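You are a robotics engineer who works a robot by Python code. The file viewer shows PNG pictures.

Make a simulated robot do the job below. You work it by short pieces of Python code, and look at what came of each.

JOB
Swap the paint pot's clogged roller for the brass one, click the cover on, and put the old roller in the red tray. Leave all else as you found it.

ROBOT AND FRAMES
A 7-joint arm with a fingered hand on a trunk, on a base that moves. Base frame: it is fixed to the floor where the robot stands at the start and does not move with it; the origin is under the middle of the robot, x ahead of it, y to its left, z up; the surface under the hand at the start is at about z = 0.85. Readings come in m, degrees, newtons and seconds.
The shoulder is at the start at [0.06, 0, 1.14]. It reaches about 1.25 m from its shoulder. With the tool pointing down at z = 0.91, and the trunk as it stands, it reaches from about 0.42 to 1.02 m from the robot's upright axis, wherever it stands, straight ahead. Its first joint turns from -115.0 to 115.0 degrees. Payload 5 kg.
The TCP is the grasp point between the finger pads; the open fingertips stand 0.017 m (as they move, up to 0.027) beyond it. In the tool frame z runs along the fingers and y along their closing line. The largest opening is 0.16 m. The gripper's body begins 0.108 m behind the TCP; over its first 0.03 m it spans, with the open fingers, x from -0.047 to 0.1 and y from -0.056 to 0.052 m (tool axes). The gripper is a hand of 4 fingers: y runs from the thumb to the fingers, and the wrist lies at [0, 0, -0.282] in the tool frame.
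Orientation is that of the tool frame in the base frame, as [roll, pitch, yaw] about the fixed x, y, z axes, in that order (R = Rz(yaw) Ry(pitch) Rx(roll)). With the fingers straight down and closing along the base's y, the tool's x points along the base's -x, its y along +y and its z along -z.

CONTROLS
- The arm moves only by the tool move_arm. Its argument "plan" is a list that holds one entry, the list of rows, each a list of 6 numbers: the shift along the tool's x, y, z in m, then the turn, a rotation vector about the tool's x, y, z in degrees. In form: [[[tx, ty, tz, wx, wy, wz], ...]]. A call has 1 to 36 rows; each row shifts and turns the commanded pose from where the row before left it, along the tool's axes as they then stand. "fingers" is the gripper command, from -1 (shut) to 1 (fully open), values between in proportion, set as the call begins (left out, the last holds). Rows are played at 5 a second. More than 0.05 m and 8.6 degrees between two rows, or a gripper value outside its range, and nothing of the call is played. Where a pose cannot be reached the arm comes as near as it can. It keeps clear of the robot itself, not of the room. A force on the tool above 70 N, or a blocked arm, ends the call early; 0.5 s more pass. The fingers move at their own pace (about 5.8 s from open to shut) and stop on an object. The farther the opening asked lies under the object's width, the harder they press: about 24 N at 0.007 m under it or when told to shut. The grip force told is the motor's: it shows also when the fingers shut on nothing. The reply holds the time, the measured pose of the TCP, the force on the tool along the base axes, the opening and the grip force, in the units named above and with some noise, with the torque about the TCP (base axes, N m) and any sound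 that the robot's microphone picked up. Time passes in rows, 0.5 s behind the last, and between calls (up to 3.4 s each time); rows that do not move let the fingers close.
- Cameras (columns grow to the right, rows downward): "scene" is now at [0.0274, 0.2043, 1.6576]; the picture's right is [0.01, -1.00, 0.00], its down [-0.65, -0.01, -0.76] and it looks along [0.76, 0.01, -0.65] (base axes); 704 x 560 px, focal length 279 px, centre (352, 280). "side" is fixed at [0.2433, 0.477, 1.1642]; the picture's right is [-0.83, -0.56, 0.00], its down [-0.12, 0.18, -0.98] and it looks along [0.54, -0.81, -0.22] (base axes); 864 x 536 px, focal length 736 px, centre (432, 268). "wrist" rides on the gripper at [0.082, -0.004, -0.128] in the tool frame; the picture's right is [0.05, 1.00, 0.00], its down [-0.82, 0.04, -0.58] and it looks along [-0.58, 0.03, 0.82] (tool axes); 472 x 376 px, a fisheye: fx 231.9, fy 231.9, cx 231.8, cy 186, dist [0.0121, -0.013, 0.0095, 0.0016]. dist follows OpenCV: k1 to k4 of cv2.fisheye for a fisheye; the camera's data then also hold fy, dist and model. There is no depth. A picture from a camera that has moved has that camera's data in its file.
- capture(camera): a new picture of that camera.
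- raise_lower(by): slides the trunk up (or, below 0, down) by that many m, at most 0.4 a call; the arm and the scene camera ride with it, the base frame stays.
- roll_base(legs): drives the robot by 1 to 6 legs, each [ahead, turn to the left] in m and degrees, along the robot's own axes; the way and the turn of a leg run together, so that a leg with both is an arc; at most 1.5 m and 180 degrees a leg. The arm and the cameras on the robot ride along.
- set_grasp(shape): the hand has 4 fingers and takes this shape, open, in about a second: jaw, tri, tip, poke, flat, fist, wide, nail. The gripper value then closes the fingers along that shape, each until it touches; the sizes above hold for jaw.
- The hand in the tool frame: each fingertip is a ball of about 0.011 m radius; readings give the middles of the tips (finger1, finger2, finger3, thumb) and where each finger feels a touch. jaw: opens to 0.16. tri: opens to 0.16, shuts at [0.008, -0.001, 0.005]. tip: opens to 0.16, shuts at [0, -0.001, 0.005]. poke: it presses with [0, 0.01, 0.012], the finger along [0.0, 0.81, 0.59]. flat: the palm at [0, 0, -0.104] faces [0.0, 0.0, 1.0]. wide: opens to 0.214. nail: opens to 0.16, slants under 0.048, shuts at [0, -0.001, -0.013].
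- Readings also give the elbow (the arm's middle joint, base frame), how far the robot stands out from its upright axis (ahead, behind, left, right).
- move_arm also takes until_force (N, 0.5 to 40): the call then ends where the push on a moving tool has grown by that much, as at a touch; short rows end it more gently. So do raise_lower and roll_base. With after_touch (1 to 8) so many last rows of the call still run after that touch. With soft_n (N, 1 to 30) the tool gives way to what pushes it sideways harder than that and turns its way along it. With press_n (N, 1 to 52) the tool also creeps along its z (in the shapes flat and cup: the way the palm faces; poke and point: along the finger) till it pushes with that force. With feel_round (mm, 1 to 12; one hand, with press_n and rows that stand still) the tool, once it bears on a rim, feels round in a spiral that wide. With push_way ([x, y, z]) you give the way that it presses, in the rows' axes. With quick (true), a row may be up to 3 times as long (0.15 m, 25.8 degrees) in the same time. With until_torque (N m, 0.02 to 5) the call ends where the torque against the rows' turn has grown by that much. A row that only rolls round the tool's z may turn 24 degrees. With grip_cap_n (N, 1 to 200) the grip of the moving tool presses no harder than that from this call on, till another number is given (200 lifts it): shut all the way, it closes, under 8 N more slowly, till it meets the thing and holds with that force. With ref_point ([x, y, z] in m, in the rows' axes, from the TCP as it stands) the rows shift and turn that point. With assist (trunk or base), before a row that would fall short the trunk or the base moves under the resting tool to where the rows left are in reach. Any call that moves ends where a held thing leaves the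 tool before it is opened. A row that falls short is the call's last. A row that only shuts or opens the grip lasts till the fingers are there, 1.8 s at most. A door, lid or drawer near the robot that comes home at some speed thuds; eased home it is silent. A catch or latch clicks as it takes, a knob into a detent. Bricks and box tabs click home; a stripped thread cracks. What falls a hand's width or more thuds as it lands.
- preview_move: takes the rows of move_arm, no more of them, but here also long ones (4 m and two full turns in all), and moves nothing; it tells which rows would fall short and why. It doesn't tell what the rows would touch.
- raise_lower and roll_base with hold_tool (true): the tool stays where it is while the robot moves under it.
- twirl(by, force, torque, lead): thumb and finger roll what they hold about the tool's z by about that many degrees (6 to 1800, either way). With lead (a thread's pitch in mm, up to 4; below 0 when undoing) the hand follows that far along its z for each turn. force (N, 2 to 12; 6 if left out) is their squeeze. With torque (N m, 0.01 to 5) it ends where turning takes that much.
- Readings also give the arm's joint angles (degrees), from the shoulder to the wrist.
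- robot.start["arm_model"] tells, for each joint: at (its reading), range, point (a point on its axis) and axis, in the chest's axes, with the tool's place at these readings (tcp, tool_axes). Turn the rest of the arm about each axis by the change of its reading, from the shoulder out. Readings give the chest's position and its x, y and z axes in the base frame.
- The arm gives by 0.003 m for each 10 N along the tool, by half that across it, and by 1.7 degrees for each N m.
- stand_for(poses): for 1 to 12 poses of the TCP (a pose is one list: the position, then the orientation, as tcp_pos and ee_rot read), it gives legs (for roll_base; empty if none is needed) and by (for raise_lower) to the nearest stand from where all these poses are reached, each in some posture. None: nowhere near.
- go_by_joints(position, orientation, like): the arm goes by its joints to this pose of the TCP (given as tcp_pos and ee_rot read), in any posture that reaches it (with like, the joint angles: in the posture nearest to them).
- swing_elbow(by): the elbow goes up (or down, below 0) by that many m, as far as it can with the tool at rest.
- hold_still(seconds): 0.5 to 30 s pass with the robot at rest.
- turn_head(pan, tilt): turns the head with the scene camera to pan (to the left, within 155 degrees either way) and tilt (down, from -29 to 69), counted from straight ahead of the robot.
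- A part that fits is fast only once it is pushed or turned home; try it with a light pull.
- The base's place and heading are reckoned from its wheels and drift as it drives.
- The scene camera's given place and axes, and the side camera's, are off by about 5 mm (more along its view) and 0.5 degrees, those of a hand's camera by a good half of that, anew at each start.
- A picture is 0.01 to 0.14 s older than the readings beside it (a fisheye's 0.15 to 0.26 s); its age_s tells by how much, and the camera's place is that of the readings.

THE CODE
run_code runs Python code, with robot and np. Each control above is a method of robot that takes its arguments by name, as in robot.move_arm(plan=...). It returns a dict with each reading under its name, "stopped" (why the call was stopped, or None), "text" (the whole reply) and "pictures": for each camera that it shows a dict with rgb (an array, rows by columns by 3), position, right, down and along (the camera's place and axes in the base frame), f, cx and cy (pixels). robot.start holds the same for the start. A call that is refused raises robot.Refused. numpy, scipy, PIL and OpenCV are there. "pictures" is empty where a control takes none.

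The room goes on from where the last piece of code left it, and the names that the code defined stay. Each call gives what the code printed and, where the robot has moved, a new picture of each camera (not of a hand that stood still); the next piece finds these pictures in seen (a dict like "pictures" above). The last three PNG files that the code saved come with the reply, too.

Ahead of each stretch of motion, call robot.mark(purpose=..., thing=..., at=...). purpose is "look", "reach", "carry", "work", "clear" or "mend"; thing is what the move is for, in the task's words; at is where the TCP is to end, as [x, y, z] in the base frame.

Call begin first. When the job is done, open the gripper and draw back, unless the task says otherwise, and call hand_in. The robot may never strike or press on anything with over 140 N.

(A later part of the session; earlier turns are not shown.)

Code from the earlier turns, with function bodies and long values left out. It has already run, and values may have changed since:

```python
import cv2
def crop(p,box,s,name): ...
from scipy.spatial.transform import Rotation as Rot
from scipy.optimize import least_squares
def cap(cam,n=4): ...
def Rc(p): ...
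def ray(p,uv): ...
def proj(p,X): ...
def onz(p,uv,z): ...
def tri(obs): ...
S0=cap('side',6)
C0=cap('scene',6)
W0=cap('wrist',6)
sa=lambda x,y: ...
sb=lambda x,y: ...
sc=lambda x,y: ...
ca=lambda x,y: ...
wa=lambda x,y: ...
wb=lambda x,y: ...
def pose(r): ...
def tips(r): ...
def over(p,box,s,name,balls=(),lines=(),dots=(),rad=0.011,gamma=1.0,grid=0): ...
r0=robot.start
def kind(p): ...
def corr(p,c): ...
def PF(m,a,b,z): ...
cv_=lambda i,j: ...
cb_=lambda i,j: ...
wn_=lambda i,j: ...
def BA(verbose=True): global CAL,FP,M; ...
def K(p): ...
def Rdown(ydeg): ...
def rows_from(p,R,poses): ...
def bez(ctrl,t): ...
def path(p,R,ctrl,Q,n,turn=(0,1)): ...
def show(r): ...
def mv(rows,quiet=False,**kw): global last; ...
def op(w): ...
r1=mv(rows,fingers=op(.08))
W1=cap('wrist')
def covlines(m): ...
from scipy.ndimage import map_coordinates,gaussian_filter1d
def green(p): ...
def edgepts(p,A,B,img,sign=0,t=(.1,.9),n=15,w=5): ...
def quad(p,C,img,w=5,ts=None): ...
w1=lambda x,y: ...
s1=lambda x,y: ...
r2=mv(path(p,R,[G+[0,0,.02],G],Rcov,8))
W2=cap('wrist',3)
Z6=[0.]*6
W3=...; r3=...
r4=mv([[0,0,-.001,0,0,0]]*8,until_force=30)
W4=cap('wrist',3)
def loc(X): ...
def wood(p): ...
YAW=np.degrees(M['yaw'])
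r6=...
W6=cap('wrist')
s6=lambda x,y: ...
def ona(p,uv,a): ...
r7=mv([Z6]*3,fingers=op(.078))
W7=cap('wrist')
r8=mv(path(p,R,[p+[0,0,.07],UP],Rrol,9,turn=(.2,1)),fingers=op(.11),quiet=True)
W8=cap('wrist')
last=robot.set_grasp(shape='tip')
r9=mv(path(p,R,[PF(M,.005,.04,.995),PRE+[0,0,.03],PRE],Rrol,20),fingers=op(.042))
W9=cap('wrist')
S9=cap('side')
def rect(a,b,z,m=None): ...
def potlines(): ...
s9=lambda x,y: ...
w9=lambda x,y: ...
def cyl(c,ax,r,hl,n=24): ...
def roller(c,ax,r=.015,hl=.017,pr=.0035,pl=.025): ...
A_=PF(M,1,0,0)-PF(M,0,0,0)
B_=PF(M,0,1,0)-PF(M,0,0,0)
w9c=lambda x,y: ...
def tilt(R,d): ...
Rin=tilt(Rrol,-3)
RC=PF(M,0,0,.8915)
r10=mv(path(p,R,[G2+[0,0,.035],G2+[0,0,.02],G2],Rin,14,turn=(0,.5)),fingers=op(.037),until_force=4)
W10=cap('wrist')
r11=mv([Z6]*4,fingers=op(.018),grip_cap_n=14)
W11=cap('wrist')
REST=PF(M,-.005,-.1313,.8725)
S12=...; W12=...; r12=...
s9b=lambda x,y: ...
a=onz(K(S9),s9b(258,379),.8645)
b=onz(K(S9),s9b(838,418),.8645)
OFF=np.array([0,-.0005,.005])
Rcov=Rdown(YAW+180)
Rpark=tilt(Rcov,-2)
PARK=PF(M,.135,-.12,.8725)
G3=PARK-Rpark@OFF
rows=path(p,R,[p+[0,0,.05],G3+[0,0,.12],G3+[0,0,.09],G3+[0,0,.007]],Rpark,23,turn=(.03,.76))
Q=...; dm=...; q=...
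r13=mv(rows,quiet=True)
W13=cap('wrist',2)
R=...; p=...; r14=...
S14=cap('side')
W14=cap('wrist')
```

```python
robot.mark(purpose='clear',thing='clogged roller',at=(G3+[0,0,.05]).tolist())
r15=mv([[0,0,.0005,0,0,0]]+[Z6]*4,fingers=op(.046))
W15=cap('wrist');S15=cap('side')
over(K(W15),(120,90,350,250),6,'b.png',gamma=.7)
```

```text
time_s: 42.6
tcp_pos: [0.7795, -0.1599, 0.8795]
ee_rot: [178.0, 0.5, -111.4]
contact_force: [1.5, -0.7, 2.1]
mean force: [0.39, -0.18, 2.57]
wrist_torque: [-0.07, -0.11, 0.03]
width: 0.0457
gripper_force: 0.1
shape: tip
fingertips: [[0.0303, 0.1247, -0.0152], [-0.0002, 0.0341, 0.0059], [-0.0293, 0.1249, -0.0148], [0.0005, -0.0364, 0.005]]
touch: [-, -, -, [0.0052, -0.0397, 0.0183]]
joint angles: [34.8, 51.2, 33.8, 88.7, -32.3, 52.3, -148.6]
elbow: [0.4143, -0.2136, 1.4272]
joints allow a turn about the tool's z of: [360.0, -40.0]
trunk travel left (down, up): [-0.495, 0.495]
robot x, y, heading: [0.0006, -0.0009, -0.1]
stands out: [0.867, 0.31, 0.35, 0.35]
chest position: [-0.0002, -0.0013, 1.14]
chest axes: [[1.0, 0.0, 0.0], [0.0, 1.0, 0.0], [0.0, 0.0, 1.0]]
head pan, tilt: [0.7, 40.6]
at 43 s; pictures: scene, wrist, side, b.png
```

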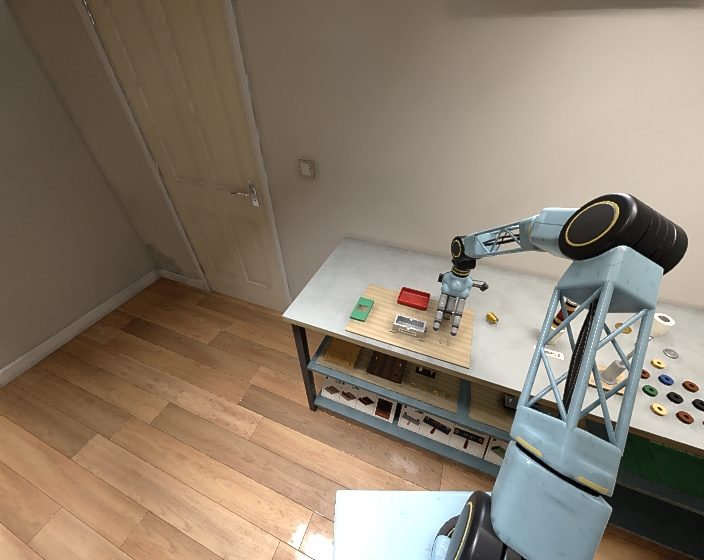

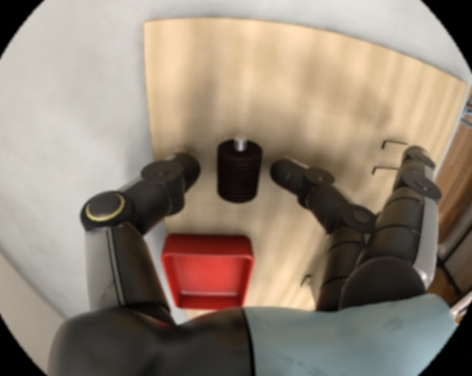

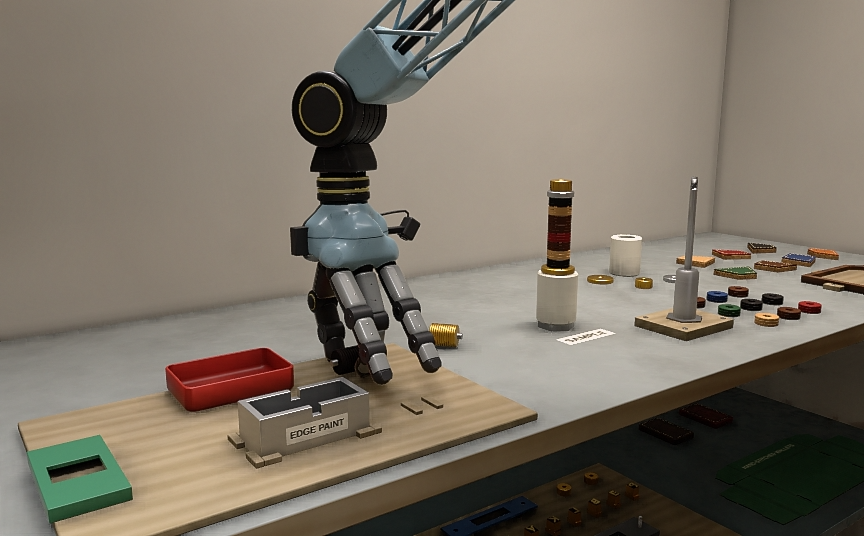

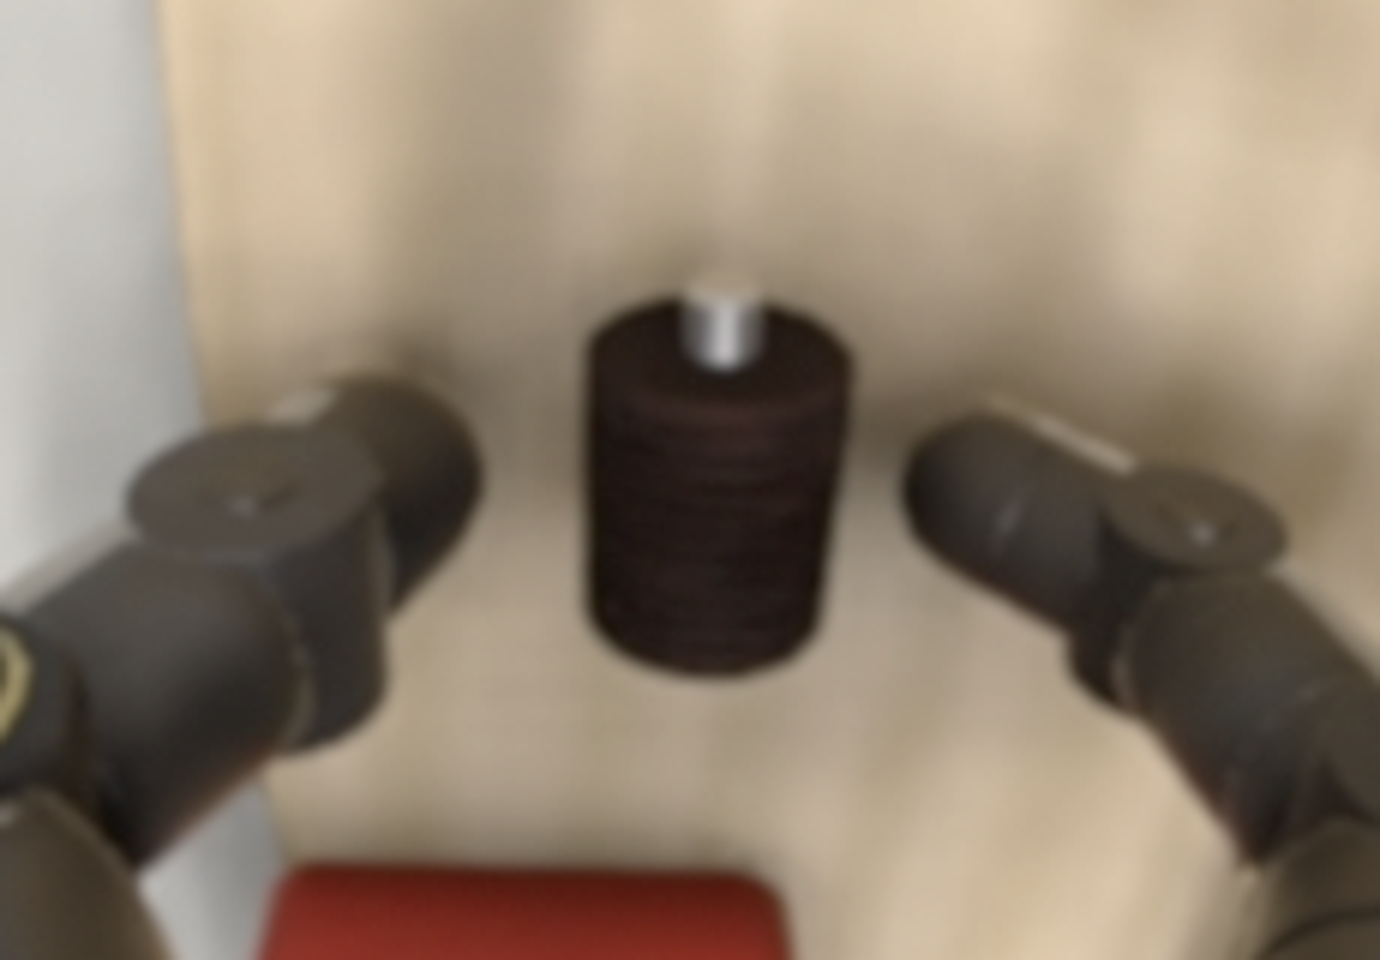

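```python
Wn=cap('wrist',2)
def darkc(p):
    a=np.asarray(p['rgb']).astype(float)[165:195,205:268].mean(2); m=a<55; return np.nonzero(m)[1].mean()
print(darkc(W15),darkc(Wn))
assert abs(darkc(W15)-darkc(Wn))<.6
BC=np.array([.751,-.3231,.865]); Rb=tilt(Rdown(111.4),-2.5)
GB=BC-Rb@np.array([0,-.0005,.0062])
robot.mark(purpose='reach',thing='brass roller',at=GB.tolist())
p,R=pose(last)
PB=GB+[0,0,.036]
r16=mv(path(p,R,[p+[0,0,.06],p+[0,0,.1],PB+[0,0,.08],PB],Rb,18,turn=(.22,.9)))
W16=cap('wrist');S16=cap('side')
BAX=np.array([np.cos(np.radians(21.4)),np.sin(np.radians(21.4)),0])
def roller(c,ax,r=.015,hl=.018,pr=.004,pl=.025): return cyl(c,ax,r,hl)+cyl(c,ax,pr,pl,12)
over(K(W16),(180,100,300,200),10,'a.png',lines=roller(BC,BAX))
over(K(S16),(320,270,500,390),7,'b.png',lines=roller(BC,BAX),balls=tips(r16),gamma=.7)
print(PB)
```

```text
32.64069952305246 32.64428457234212
time_s: 46.6
tcp_pos: [0.7503, -0.3233, 0.9077]
ee_rot: [177.6, -0.2, -158.5]
contact_force: [-0.3, 0.0, -1.3]
wrist_torque: [-0.03, 0.02, -0.01]
width: 0.047
gripper_force: 0.0
shape: tip
fingertips: [[0.0303, 0.1247, -0.0152], [-0.0002, 0.0341, 0.0059], [-0.0293, 0.1249, -0.0148], [-0.0004, -0.036, 0.0042]]
joint angles: [41.1, 49.0, 24.6, 83.5, -20.8, 54.1, -122.8]
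elbow: [0.3756, -0.2495, 1.4379]
joints allow a turn about the tool's z of: [350.0, -70.0]
trunk travel left (down, up): [-0.495, 0.495]
robot x, y, heading: [0.0006, -0.0009, -0.1]
stands out: [0.817, 0.31, 0.35, 0.411]
chest position: [-0.0002, -0.0014, 1.14]
chest axes: [[1.0, 0.0, -0.0001], [0.0, 1.0, 0.0001], [0.0001, -0.0001, 1.0]]
head pan, tilt: [0.7, 40.6]
[ 0.7509 -0.3229  0.9072]
at 47 s; pictures: scene, wrist, side, a.png, b.png
```

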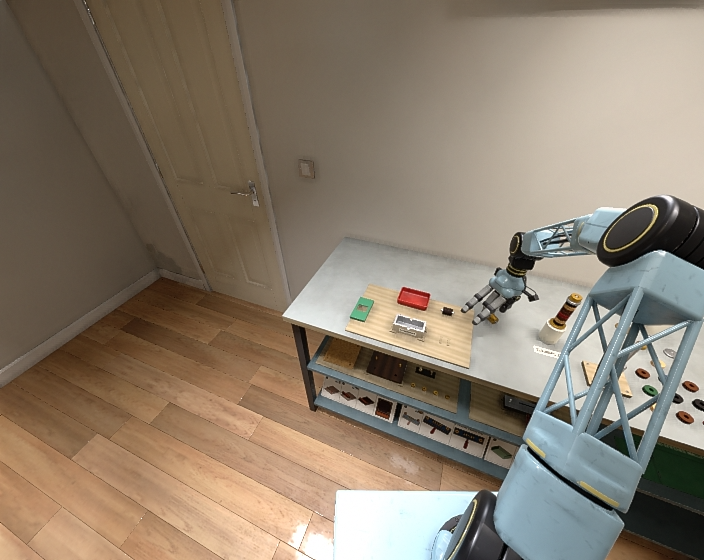

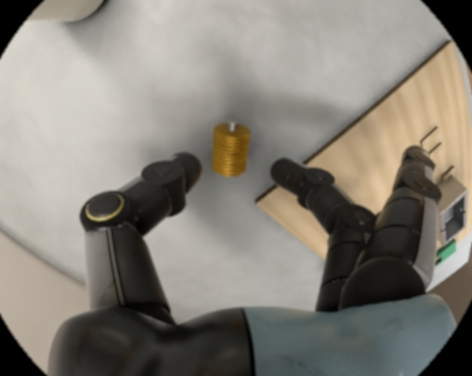

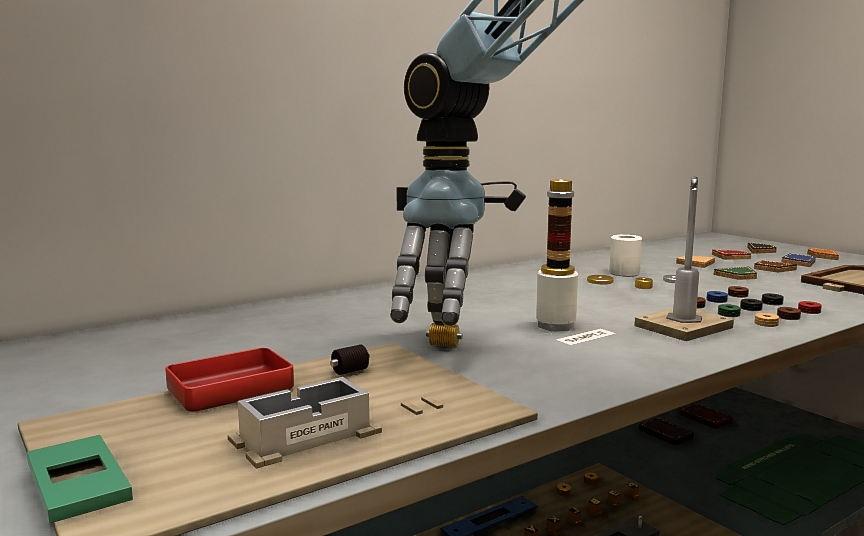

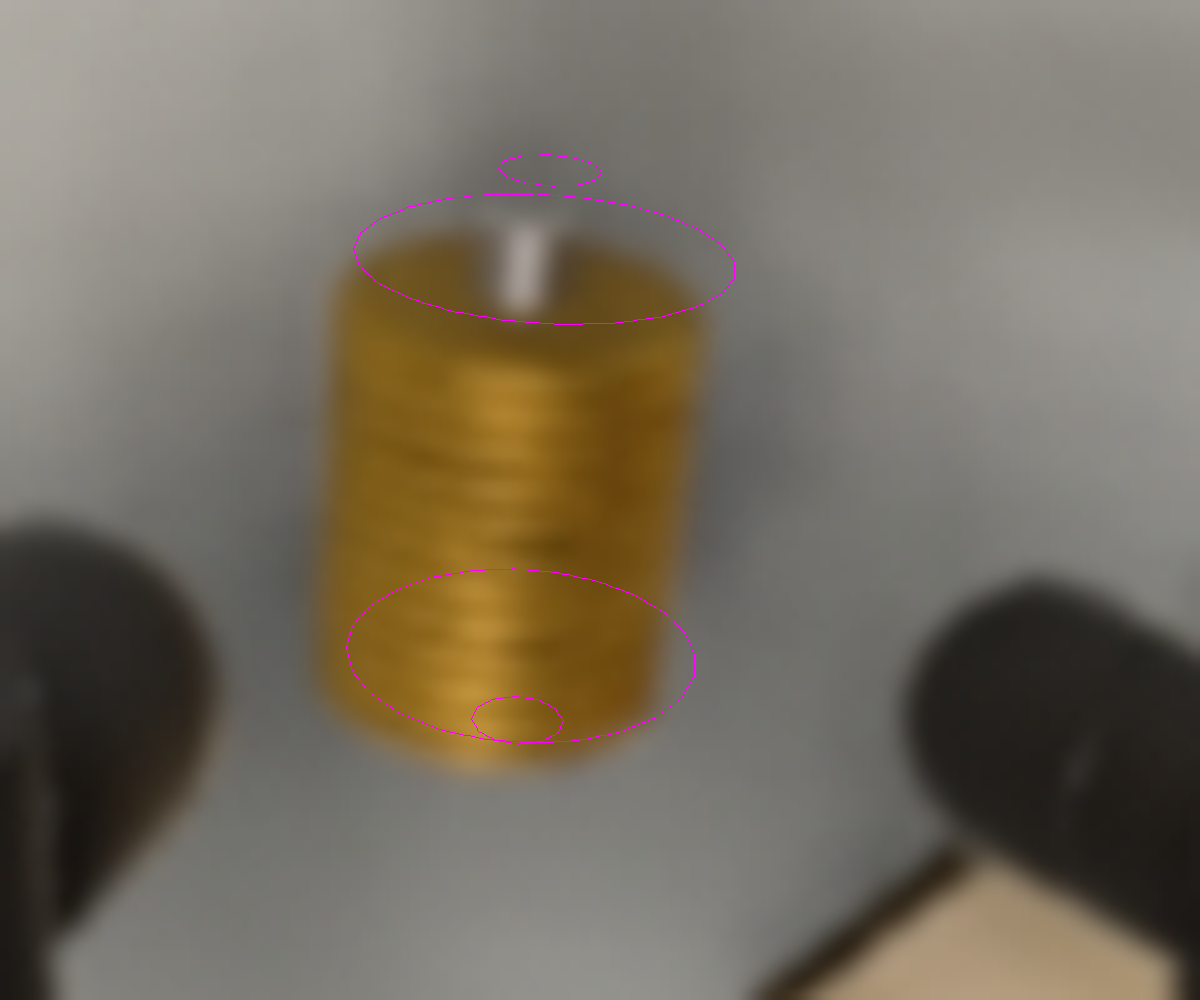

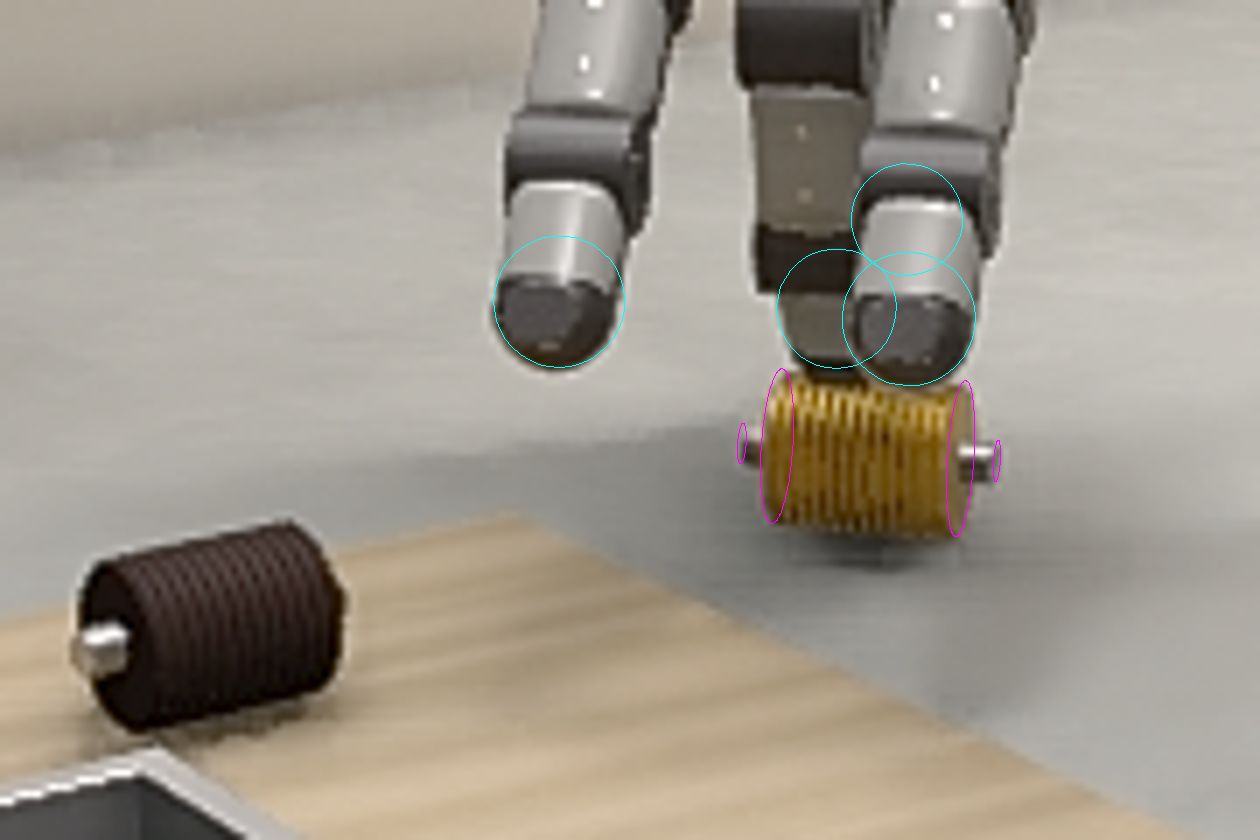

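```python
prs=((W0,r0),(W1,r1),(W2,r2),(W3,r3),(W4,r4),(W6,r6),(W7,r7),(W8,r8),(W9,r9),(W10,r10),(W11,r11),(W12,r12),(W13,r13),(W14,r14),(W15,r15),(W16,r16))
offs=np.array([pose(r)[1].T@(W['position']-pose(r)[0]) for W,r in prs]); Rm=Rot.from_matrix([pose(r)[1].T@Rc(W) for W,r in prs]).mean().as_matrix()
print(offs.mean(0),offs.std(0),offs[-1])
def TC(W):
    q=dict(W); q['position']=offs.mean(0); q['right'],q['down'],q['along']=Rm.T; return K(q)
from scipy.spatial import ConvexHull
def hull(p,c,ax,r=.015,hl=.018):
    P=proj(p,np.array([l[0] for l in cyl(c,ax,r,hl,72)])); return ConvexHull(P)
def axis(yaw,pit): return np.array([np.cos(yaw)*np.cos(pit),np.sin(yaw)*np.cos(pit),np.sin(pit)])
def contour(p,c,ax,img,w=6,keep=None):
    H=hull(p,c,ax); V=H.points[H.vertices]; V=np.r_[V,V[:1]]; L=np.r_[0,np.cumsum(np.linalg.norm(np.diff(V,axis=0),axis=1))]
    out=[]
    for l in np.arange(0,L[-1],1.5):
        q=np.array([np.interp(l,L,V[:,0]),np.interp(l,L,V[:,1])]); nn=H.equations[np.argmax(H.equations[:,:2]@q+H.equations[:,2]),:2]
        if keep and not keep(q): continue
        s=np.arange(-w,w+.01,.1); Z=q+s[:,None]*nn
        v=map_coordinates(img,[Z[:,1]-.5,Z[:,0]-.5],order=1); g=-gaussian_filter1d(v,8,order=1,mode='nearest'); i=np.argmax(g)
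        m=(g>g[i]*.6)&(np.abs(s-s[i])<2.5)
        if g[i]>.3: out.append(q+nn*np.sum(s[m]*g[m])/np.sum(g[m]))
    return np.array(out)
def fitroller(p,img,c0,keep=None,pit=0.,sz=1e-5,spit=1e-4):
    x=np.r_[c0,0,pit,0]
    for w in (7,4):
        E=contour(p,x[:3],axis(x[3],x[4]),img,w,keep)
        def res(x):
            H=hull(p,x[:3],axis(x[3],x[4])); return np.r_[(E@H.equations[:,:2].T+H.equations[:,2]).max(1)-x[5],(x[2]-c0[2])/sz,(x[4]-pit)/spit]
        s=least_squares(res,x,x_scale=[.001]*3+[.02,.02,1],loss='soft_l1',f_scale=.4); x=s.x
    print('c',x[:3],'yaw,pitch',np.degrees(x[3:5]),'dil',round(x[5],2),'rms',round(np.std(s.fun),2),len(E)); return x
dark=lambda W:-np.asarray(W['rgb']).astype(float).mean(2)
yel=wood
x14=fitroller(TC(W14),dark(W14),np.array([0,0,.005]),keep=lambda q:q[1]<155 or q[1]>188)
x15=fitroller(TC(W15),dark(W15),np.array([0,0,.006]))
p,R=pose(r16)
x16=fitroller(TC(W16),yel(W16),R.T@(BC-p)+[-.002,-.002,0])
print(R.T@(BC-p), p+R@x16[:3])
over(TC(W16),(180,100,300,200),8,'a.png',lines=roller(x16[:3],axis(*x16[3:5])),balls=np.array(r16['fingertips']))
over(TC(W14),(180,120,300,220),8,'b.png',lines=roller(x14[:3],axis(*x14[3:5])),balls=np.array(r14['fingertips']),gamma=.7)
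```

```text
[ 0.0815 -0.0039 -0.1276] [0.0011 0.001  0.0009] [ 0.0791 -0.0044 -0.1275]
c [-0.0015  0.0002  0.005 ] yaw,pitch [-0.3569  0.    ] dil -0.91 rms 0.45 84
c [-0.0001  0.0013  0.006 ] yaw,pitch [-0.2791 -0.    ] dil -1.01 rms 0.62 128
c [-0.0018 -0.0044  0.0427] yaw,pitch [ 2.2489 -0.    ] dil -0.74 rms 0.32 106
[-0.0009 -0.0019  0.0427] [ 0.7528 -0.3252  0.8649]
at 47 s; pictures: a.png, b.png
```

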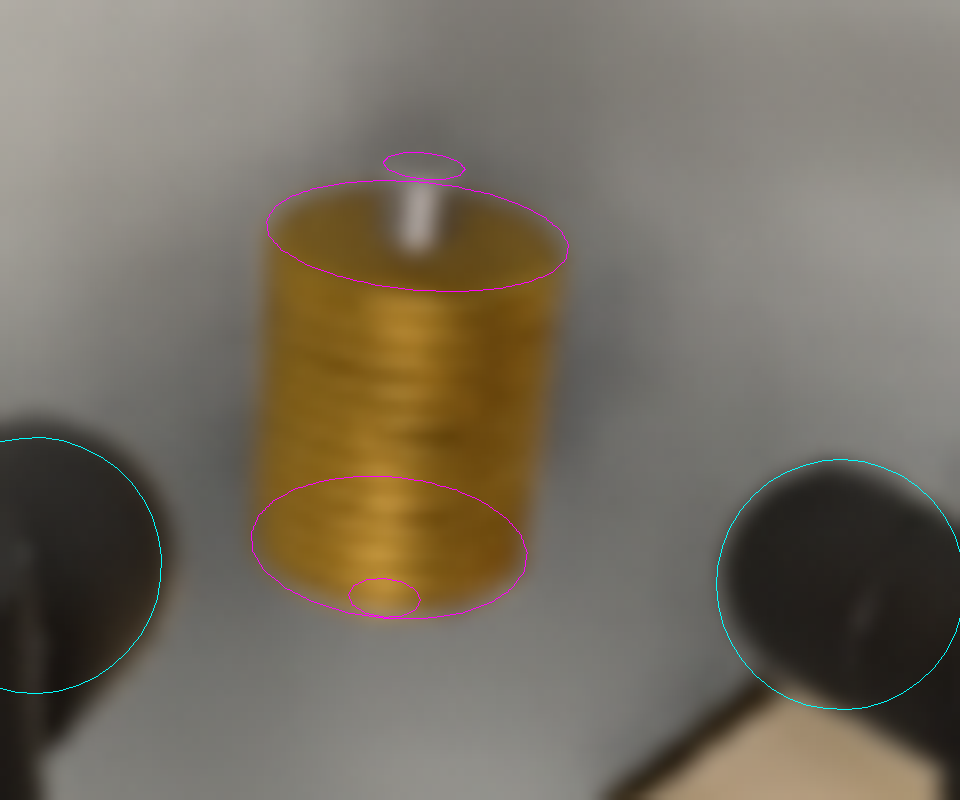

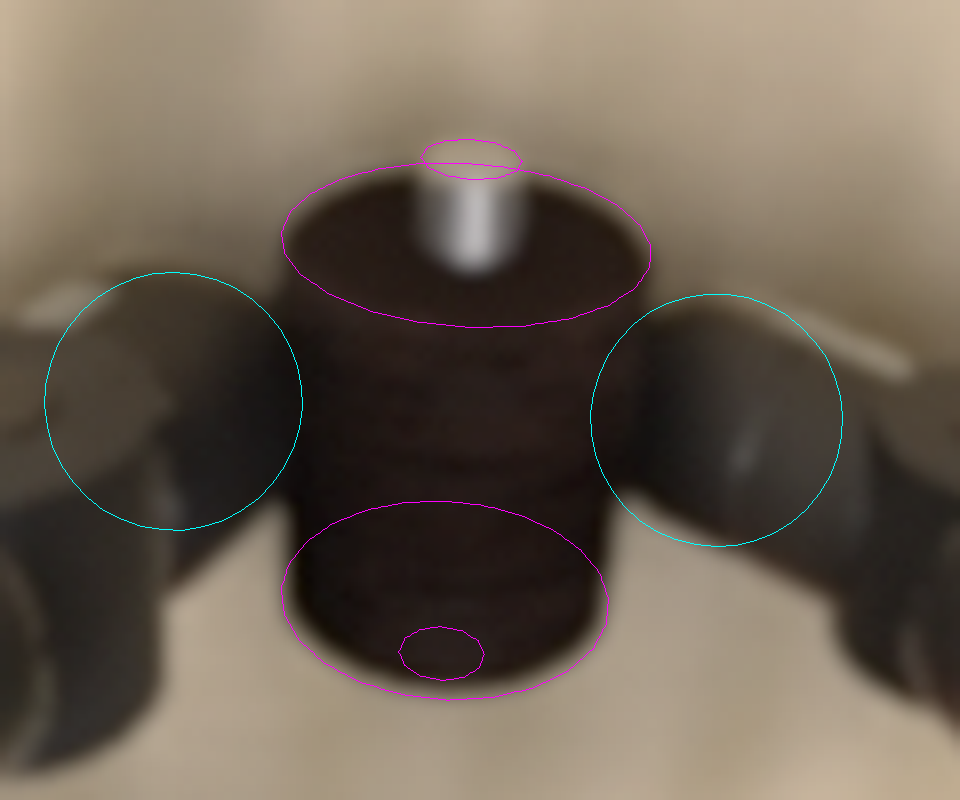

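```python
p,R=pose(r16)
Bc=p+R@x16[:3]
Rb=Rot.from_euler('z',-2.3,degrees=True).as_matrix()@R
GB=Bc-Rb@np.array([-.0005,0,.0062])
robot.mark(purpose='reach',thing='brass roller',at=GB.tolist())
r17=mv(path(p,R,[GB+[0,0,.02],GB],Rb,10,turn=(0,.6)),fingers=op(.041),until_force=4)
W17=cap('wrist')
x17=fitroller(TC(W17),yel(W17),np.array([0,0,.0062]))
over(TC(W17),(180,120,300,220),8,'a.png',lines=roller(x17[:3],axis(*x17[3:5])),balls=np.array(r17['fingertips']))
```

```text
time_s: 49.0
tcp_pos: [0.7535, -0.3261, 0.8705]
ee_rot: [177.4, -0.3, -160.9]
contact_force: [0.7, 0.9, 0.8]
wrist_torque: [-0.03, -0.06, -0.02]
width: 0.0403
gripper_force: 0.1
shape: tip
fingertips: [[0.0303, 0.1247, -0.0152], [0.0004, 0.0313, 0.0055], [-0.0303, 0.1229, -0.0131], [-0.0002, -0.033, 0.0048]]
touch: [-, -, -, [-0.0047, -0.0377, 0.0195]]
joint angles: [40.3, 51.7, 23.2, 83.1, -21.2, 51.6, -120.4]
elbow: [0.3904, -0.2585, 1.4137]
joints allow a turn about the tool's z of: [340.0, -70.0]
trunk travel left (down, up): [-0.495, 0.495]
robot x, y, heading: [0.0006, -0.0009, -0.1]
stands out: [0.819, 0.31, 0.35, 0.413]
chest position: [-0.0003, -0.0013, 1.14]
chest axes: [[1.0, 0.0, 0.0], [0.0, 1.0, 0.0], [0.0, 0.0, 1.0]]
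head pan, tilt: [0.7, 40.6]
c [-0.0001  0.001   0.0062] yaw,pitch [-0.2417 -0.    ] dil -0.91 rms 0.43 128
at 49 s; pictures: scene, wrist, side, a.png
```

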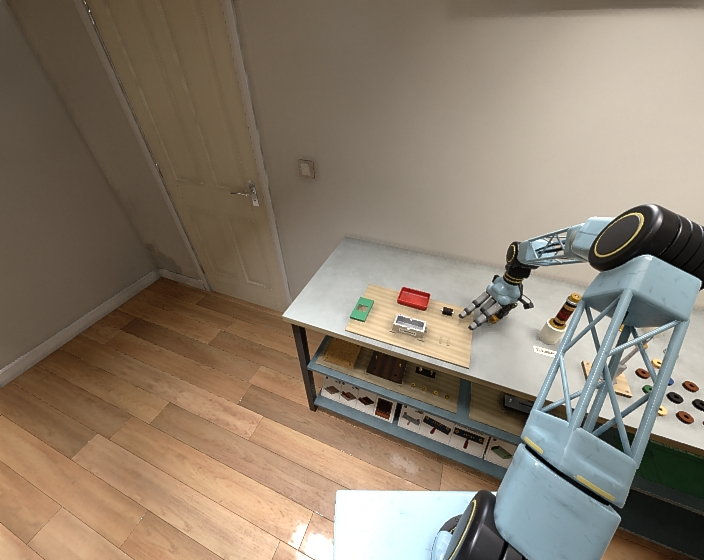

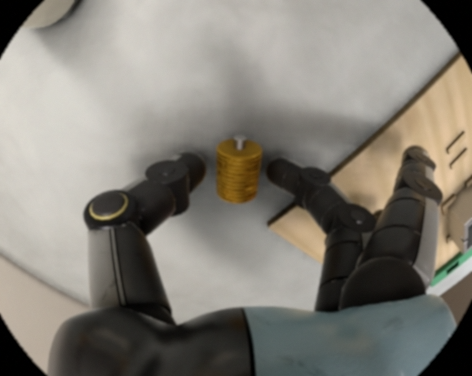

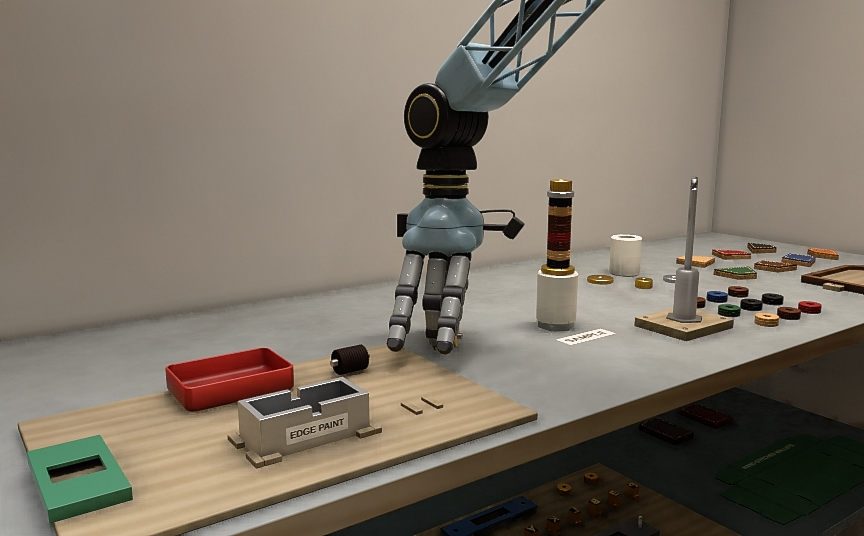

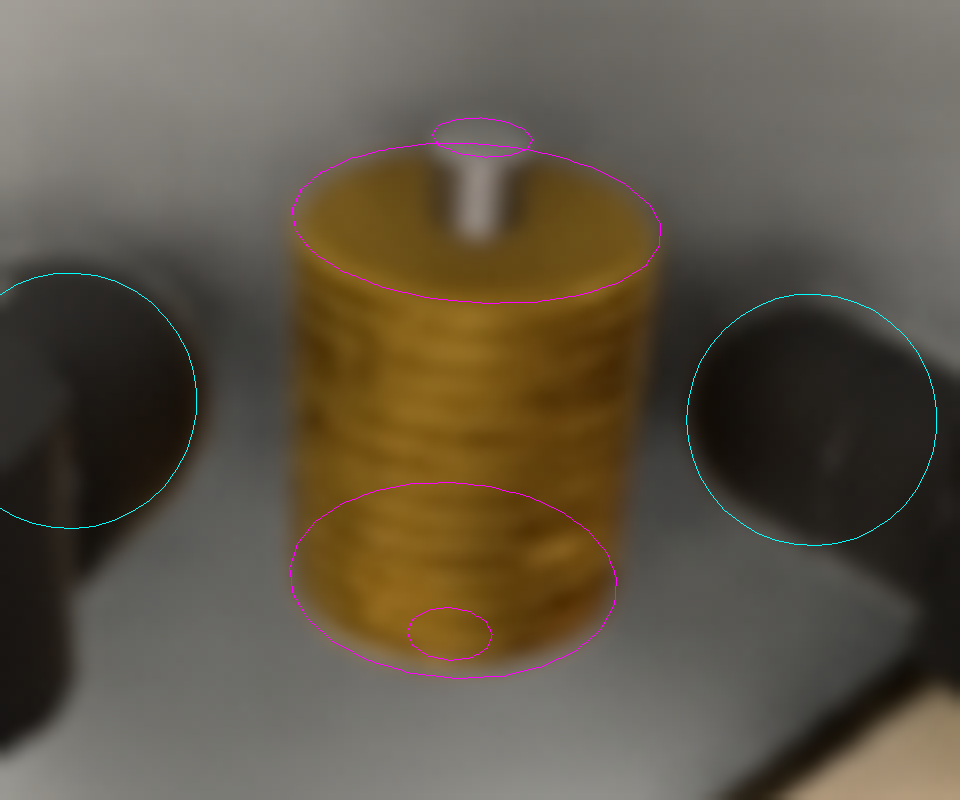

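```python
r18=mv([[0,.0007,0,0,0,0]]+[Z6]*3,fingers=op(.018),grip_cap_n=14)
W18=cap('wrist')
x18=fitroller(TC(W18),yel(W18),np.array([0,0,.0062]))
assert .023<r18['width']<.031 and r18['gripper_force']>9 and abs(x18[0])<.002
G4=RC-Rin@x18[:3]
robot.mark(purpose='carry',thing='brass roller',at=G4.tolist())
p,R=pose(last); P4=G4+[0,0,.026]
r19=mv(path(p,R,[p+[0,0,.07],p+[0,0,.14],P4+[0,0,.08],P4+[0,0,.04],P4],Rin,26,turn=(.17,.85)))
W19=cap('wrist');S19=cap('side')
x19=fitroller(TC(W19),yel(W19),np.array([0,0,.0062]))
print(P4)
over(K(W19),(120,90,350,250),6,'a.png',lines=potlines())
over(K(S19),(210,300,400,480),6,'b.png',gamma=.6)
```

```text
time_s: 51.6
tcp_pos: [0.754, -0.3258, 0.8694]
ee_rot: [177.5, -0.4, -161.0]
contact_force: [0.2, -0.9, 0.2]
mean force: [-0.11, 0.21, 0.11]
wrist_torque: [-0.05, -0.03, -0.02]
width: 0.026
gripper_force: 13.7
shape: tip
fingertips: [[0.0301, 0.0946, 0.0044], [0.0004, 0.0227, 0.0062], [-0.0299, 0.0989, 0.0033], [0.0, -0.0244, 0.0044]]
touch: [-, [-0.0001, 0.0154, 0.0058], -, [0.0002, -0.0142, 0.0038]]
joint angles: [40.3, 51.8, 23.2, 83.2, -21.1, 51.6, -120.3]
elbow: [0.3893, -0.2587, 1.4192]
joints allow a turn about the tool's z of: [340.0, -70.0]
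trunk travel left (down, up): [-0.495, 0.495]
robot x, y, heading: [0.0006, -0.0009, -0.1]
stands out: [0.82, 0.31, 0.35, 0.407]
chest position: [-0.0001, -0.0015, 1.14]
chest axes: [[1.0, 0.0, -0.0002], [0.0, 1.0, 0.0002], [0.0002, -0.0002, 1.0]]
head pan, tilt: [0.7, 40.6]
c [-0.0008  0.0007  0.0062] yaw,pitch [-0.4717 -0.    ] dil -0.86 rms 0.62 129
time_s: 57.1
tcp_pos: [0.6978, 0.0001, 0.9242]
ee_rot: [177.1, 0.1, 158.4]
contact_force: [0.7, -0.1, -1.8]
wrist_torque: [0.03, -0.04, -0.01]
width: 0.026
gripper_force: 14.1
shape: tip
fingertips: [[0.0303, 0.0943, 0.0055], [0.0004, 0.0227, 0.0062], [-0.03, 0.0961, 0.0041], [0.0, -0.0244, 0.0044]]
touch: [-, [-0.0001, 0.015, 0.0068], -, [-0.0004, -0.0143, 0.0036]]
joint angles: [14.8, 34.0, 17.4, 108.0, -11.1, 38.6, -60.1]
elbow: [0.3649, -0.0678, 1.5335]
joints allow a turn about the tool's z of: [290.0, -150.0]
trunk travel left (down, up): [-0.495, 0.495]
robot x, y, heading: [0.0006, -0.0009, -0.1]
stands out: [0.776, 0.31, 0.35, 0.35]
chest position: [-0.0001, -0.0012, 1.14]
chest axes: [[1.0, 0.0, -0.0002], [0.0, 1.0, -0.0001], [0.0002, 0.0001, 1.0]]
head pan, tilt: [0.7, 40.6]
c [-0.0008  0.0008  0.0062] yaw,pitch [ 0.1318 -0.    ] dil -1.0 rms 1.02 128
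[ 0.6989 -0.0004  0.9237]
at 57 s; pictures: scene, wrist, side, a.png, b.png
```

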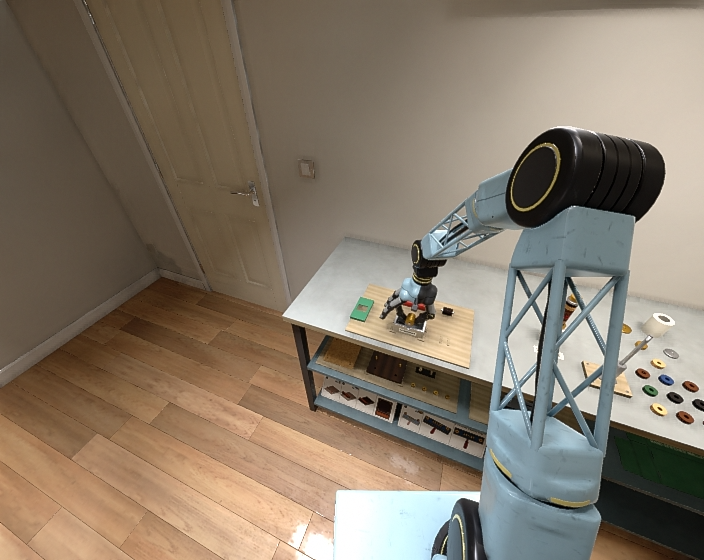

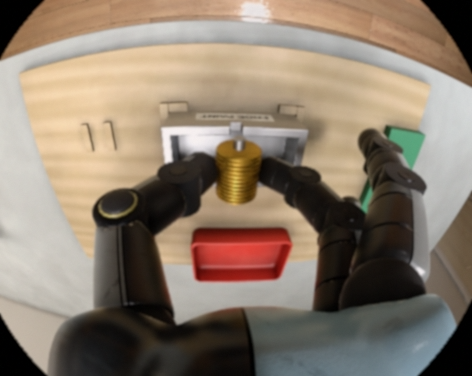

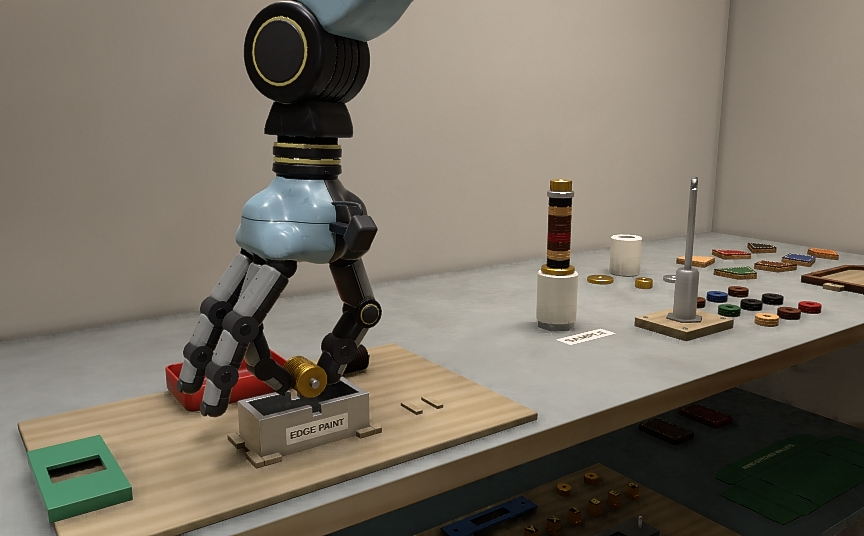

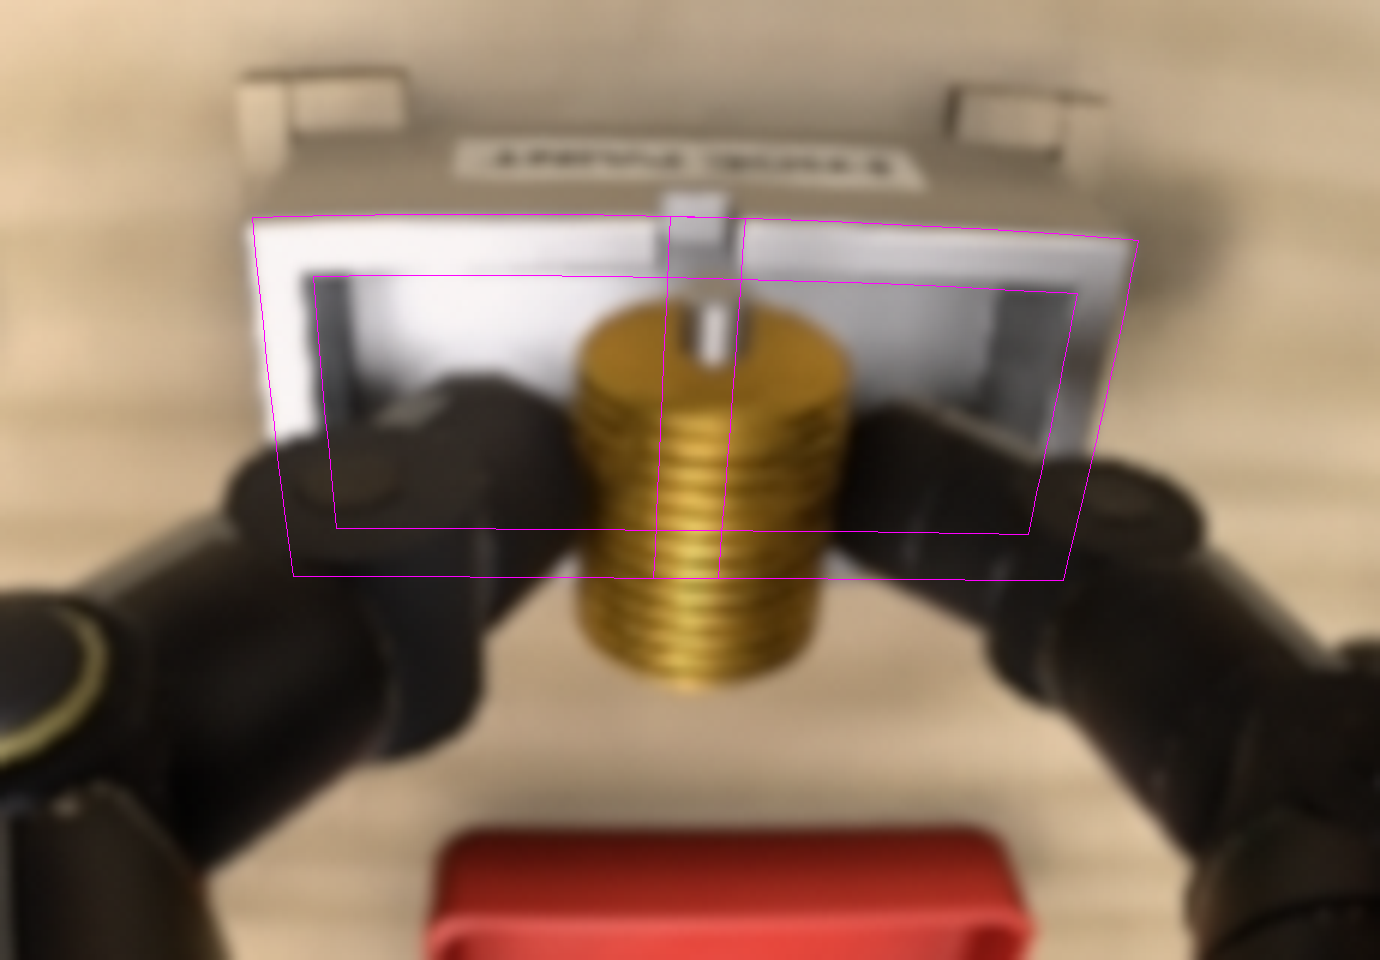

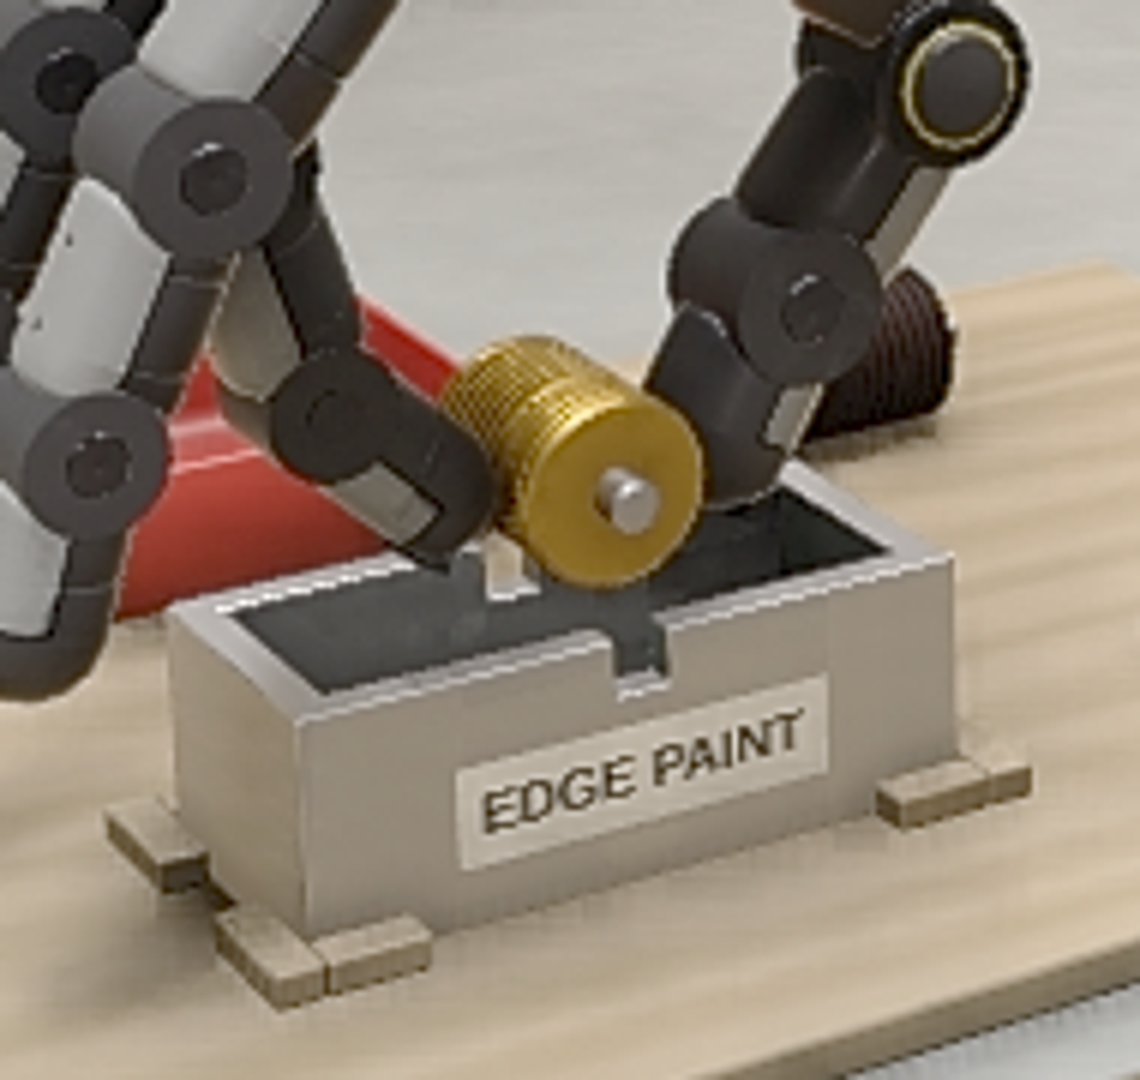

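```python
def gray(W): return cv2.cvtColor(np.asarray(W['rgb']),cv2.COLOR_RGB2GRAY).astype(np.float32)
def track(A,B,uv,guess=None,h=9):
    a=cv2.getRectSubPix(gray(A),(2*h+1,2*h+1),(float(uv[0]-.5),float(uv[1]-.5))); g=np.array(uv if guess is None else guess,float)
    Wm=np.array([[1,0,g[0]-.5-h],[0,1,g[1]-.5-h]],np.float32)
    cc,Wm=cv2.findTransformECC(a,gray(B),Wm,cv2.MOTION_TRANSLATION,(3,100,1e-6),None,1)
    return Wm[:,2]+h+.5,cc
def camat(W,p,R):
    t=TC(W); q=dict(t); q['position']=p+R@t['position']; q['right'],q['down'],q['along']=(R@Rc(t)).T; return q
feats=[((160,126),.897),((168,135),.897),((299,137),.897),((235,123),.889),((186,102),.862),((279,104),.862),((160,102),.862),((83,124),.86),((107,122),.86),((113,149),.86),((194,232),.87),((287,233),.87),((197,280),.884),((279,280),.884),((424,134),.869),((19,72),.858),((429,84),.858)]
p12,R12=pose(r12); c12=camat(W12,p12,R12); X=[];U=[]
for uv,z in feats:
    try:
        u,cc=track(W12,W19,uv,h=7)
        print(uv,np.round(u-uv,2),round(cc,3))
        if cc>.93: X.append(onz(c12,uv,z));U.append(u)
    except Exception as e: print(uv,'fail')
X=np.array(X);U=np.array(U)
def res(x): return np.r_[(proj(camat(W19,p12+x[:3],R12@Rot.from_rotvec(x[3:]).as_matrix()),X)-U).ravel()/.2,x[3:]/.004]
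s=least_squares(res,np.zeros(6),loss='soft_l1',x_scale=.001); d=s.x[:3]; print('hand 19-12 across,along,z',d@A_,d@B_,d[2],np.degrees(s.x[3:]),np.std(s.fun))
for uv in [(342,353),(264,372),(368,316),(358,238)]: print(track(S12,S19,uv,guess=np.add(uv,[2,-2]))[0]-uv)
# pot's inner edges relative to the seated old roller
p11,R11=pose(r11); c11=camat(W11,p11,R11); g11=gray(W11).astype(float)
for nm,a in (('near out',-.0265),('near in',-.0195),('far in',.0195),('far out',.0265)):
    E=np.r_[edgepts(c11,PF(M,a,.019,.897),PF(M,a,.03,.897),g11,n=4,w=3),edgepts(c11,PF(M,a,-.019,.897),PF(M,a,-.024,.897),g11,n=3,w=3)]
    print(nm,np.array([loc(onz(c11,e,.897))[0] for e in E]).round(4))
x12=fitroller(TC(W12),dark(W12),np.array([0,0,.0043]),keep=lambda q:q[1]<153 or q[1]>188)
print('old seated',loc(p11+R11@x12[:3]))
for b in (-.005,.005):
    E=edgepts(c11,PF(M,-.025,b,.897),PF(M,-.021,b,.897),g11,n=3,w=2.5); print([loc(onz(c11,e,.897))[1].round(4) for e in E])
```

```text
(160, 126) [3.11 0.88] 0.997
(168, 135) [2.79 1.03] 0.998
(299, 137) [-0.12  1.16] 0.992
(235, 123) [1.08 1.03] 0.968
(186, 102) [2.32 1.2 ] 0.963
(279, 104) [0.14 1.05] 0.98
(160, 102) [2.51 1.49] 0.966
(83, 124) [3.22 0.83] 0.988
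(107, 122) [3.03 0.31] 0.973
(113, 149) [2.91 0.4 ] 0.993
(194, 232) [ 1.28 -0.82] 0.999
(287, 233) [ 0.08 -0.76] 0.999
(197, 280) [ 1.24 -1.54] 1.0
(279, 280) [ 0.07 -1.52] 1.0
(424, 134) [-1.93  0.53] 0.999
(19, 72) [3.13 1.15] 0.998
(429, 84) [-2.17  0.98] 0.996
hand 19-12 across,along,z -0.002178554089111482 -0.001362129030588743 0.003527634811152572 [-0.0616 -0.0389  0.0081] 0.8263883711463044
[ 2.1931 -2.0559]
[ 1.967  -1.9683]
[ 2.7719 -2.0636]
[ 3.1638 -2.5109]
near out [-0.0266 -0.0266 -0.0266 -0.0267 -0.0262 -0.0261 -0.0261]
near in [-0.0197 -0.0197 -0.0199 -0.0201 -0.0193 -0.0192 -0.019 ]
far in [0.0191 0.0192 0.0192 0.0193 0.0193 0.0193 0.0193]
far out [0.0269 0.0271 0.0272 0.0271 0.0266 0.0266 0.0268]
c [-0.001   0.0001  0.0043] yaw,pitch [-0.481 -0.   ] dil -1.13 rms 0.61 85
old seated [0.0004 0.0004 0.8918]
[np.float64(-0.0049), np.float64(-0.0048), np.float64(-0.0048)]
[np.float64(0.0045), np.float64(0.0045), np.float64(0.0045)]
at 57 s; pictures: none, as the robot has not moved
```

```python
p,R=pose(r19); dxy=A_*.0018+B_*.0004
r20=mv(rows_from(p,R,[(p+dxy*a+[0,0,-z],R) for a,z in ((.5,.001),(1,.003),(1,.006),(1,.009),(1,.012),(1,.014),(1,.0155))]),until_force=3)
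W20=cap('wrist');S20=cap('side')
over(K(W20),(180,110,300,215),9,'a.png')
over(K(S20),(265,355,355,430),13,'b.png',gamma=.7,lines=[(PF(M,-.025,b,.889),PF(M,-.025,b,.906)) for b in (-.0047,.0047)])
```

```text
time_s: 59.0
tcp_pos: [0.6992, -0.0003, 0.9088]
ee_rot: [177.1, 0.1, 158.4]
contact_force: [-0.1, -0.3, -1.9]
wrist_torque: [0.03, -0.03, -0.01]
width: 0.026
gripper_force: 14.2
shape: tip
fingertips: [[0.0303, 0.0943, 0.0055], [0.0004, 0.0227, 0.0062], [-0.03, 0.0961, 0.0041], [0.0, -0.0244, 0.0044]]
touch: [-, [-0.0006, 0.0149, 0.0058], -, [-0.0001, -0.0143, 0.003]]
joint angles: [14.4, 35.4, 17.0, 107.9, -11.6, 37.3, -59.8]
elbow: [0.3772, -0.067, 1.5238]
joints allow a turn about the tool's z of: [290.0, -150.0]
trunk travel left (down, up): [-0.495, 0.495]
robot x, y, heading: [0.0006, -0.0009, -0.1]
stands out: [0.778, 0.31, 0.35, 0.35]
chest position: [-0.0, -0.0013, 1.14]
chest axes: [[1.0, 0.0, -0.0003], [0.0, 1.0, 0.0], [0.0003, 0.0, 1.0]]
head pan, tilt: [0.7, 40.6]
at 59 s; pictures: scene, wrist, side, a.png, b.png
```

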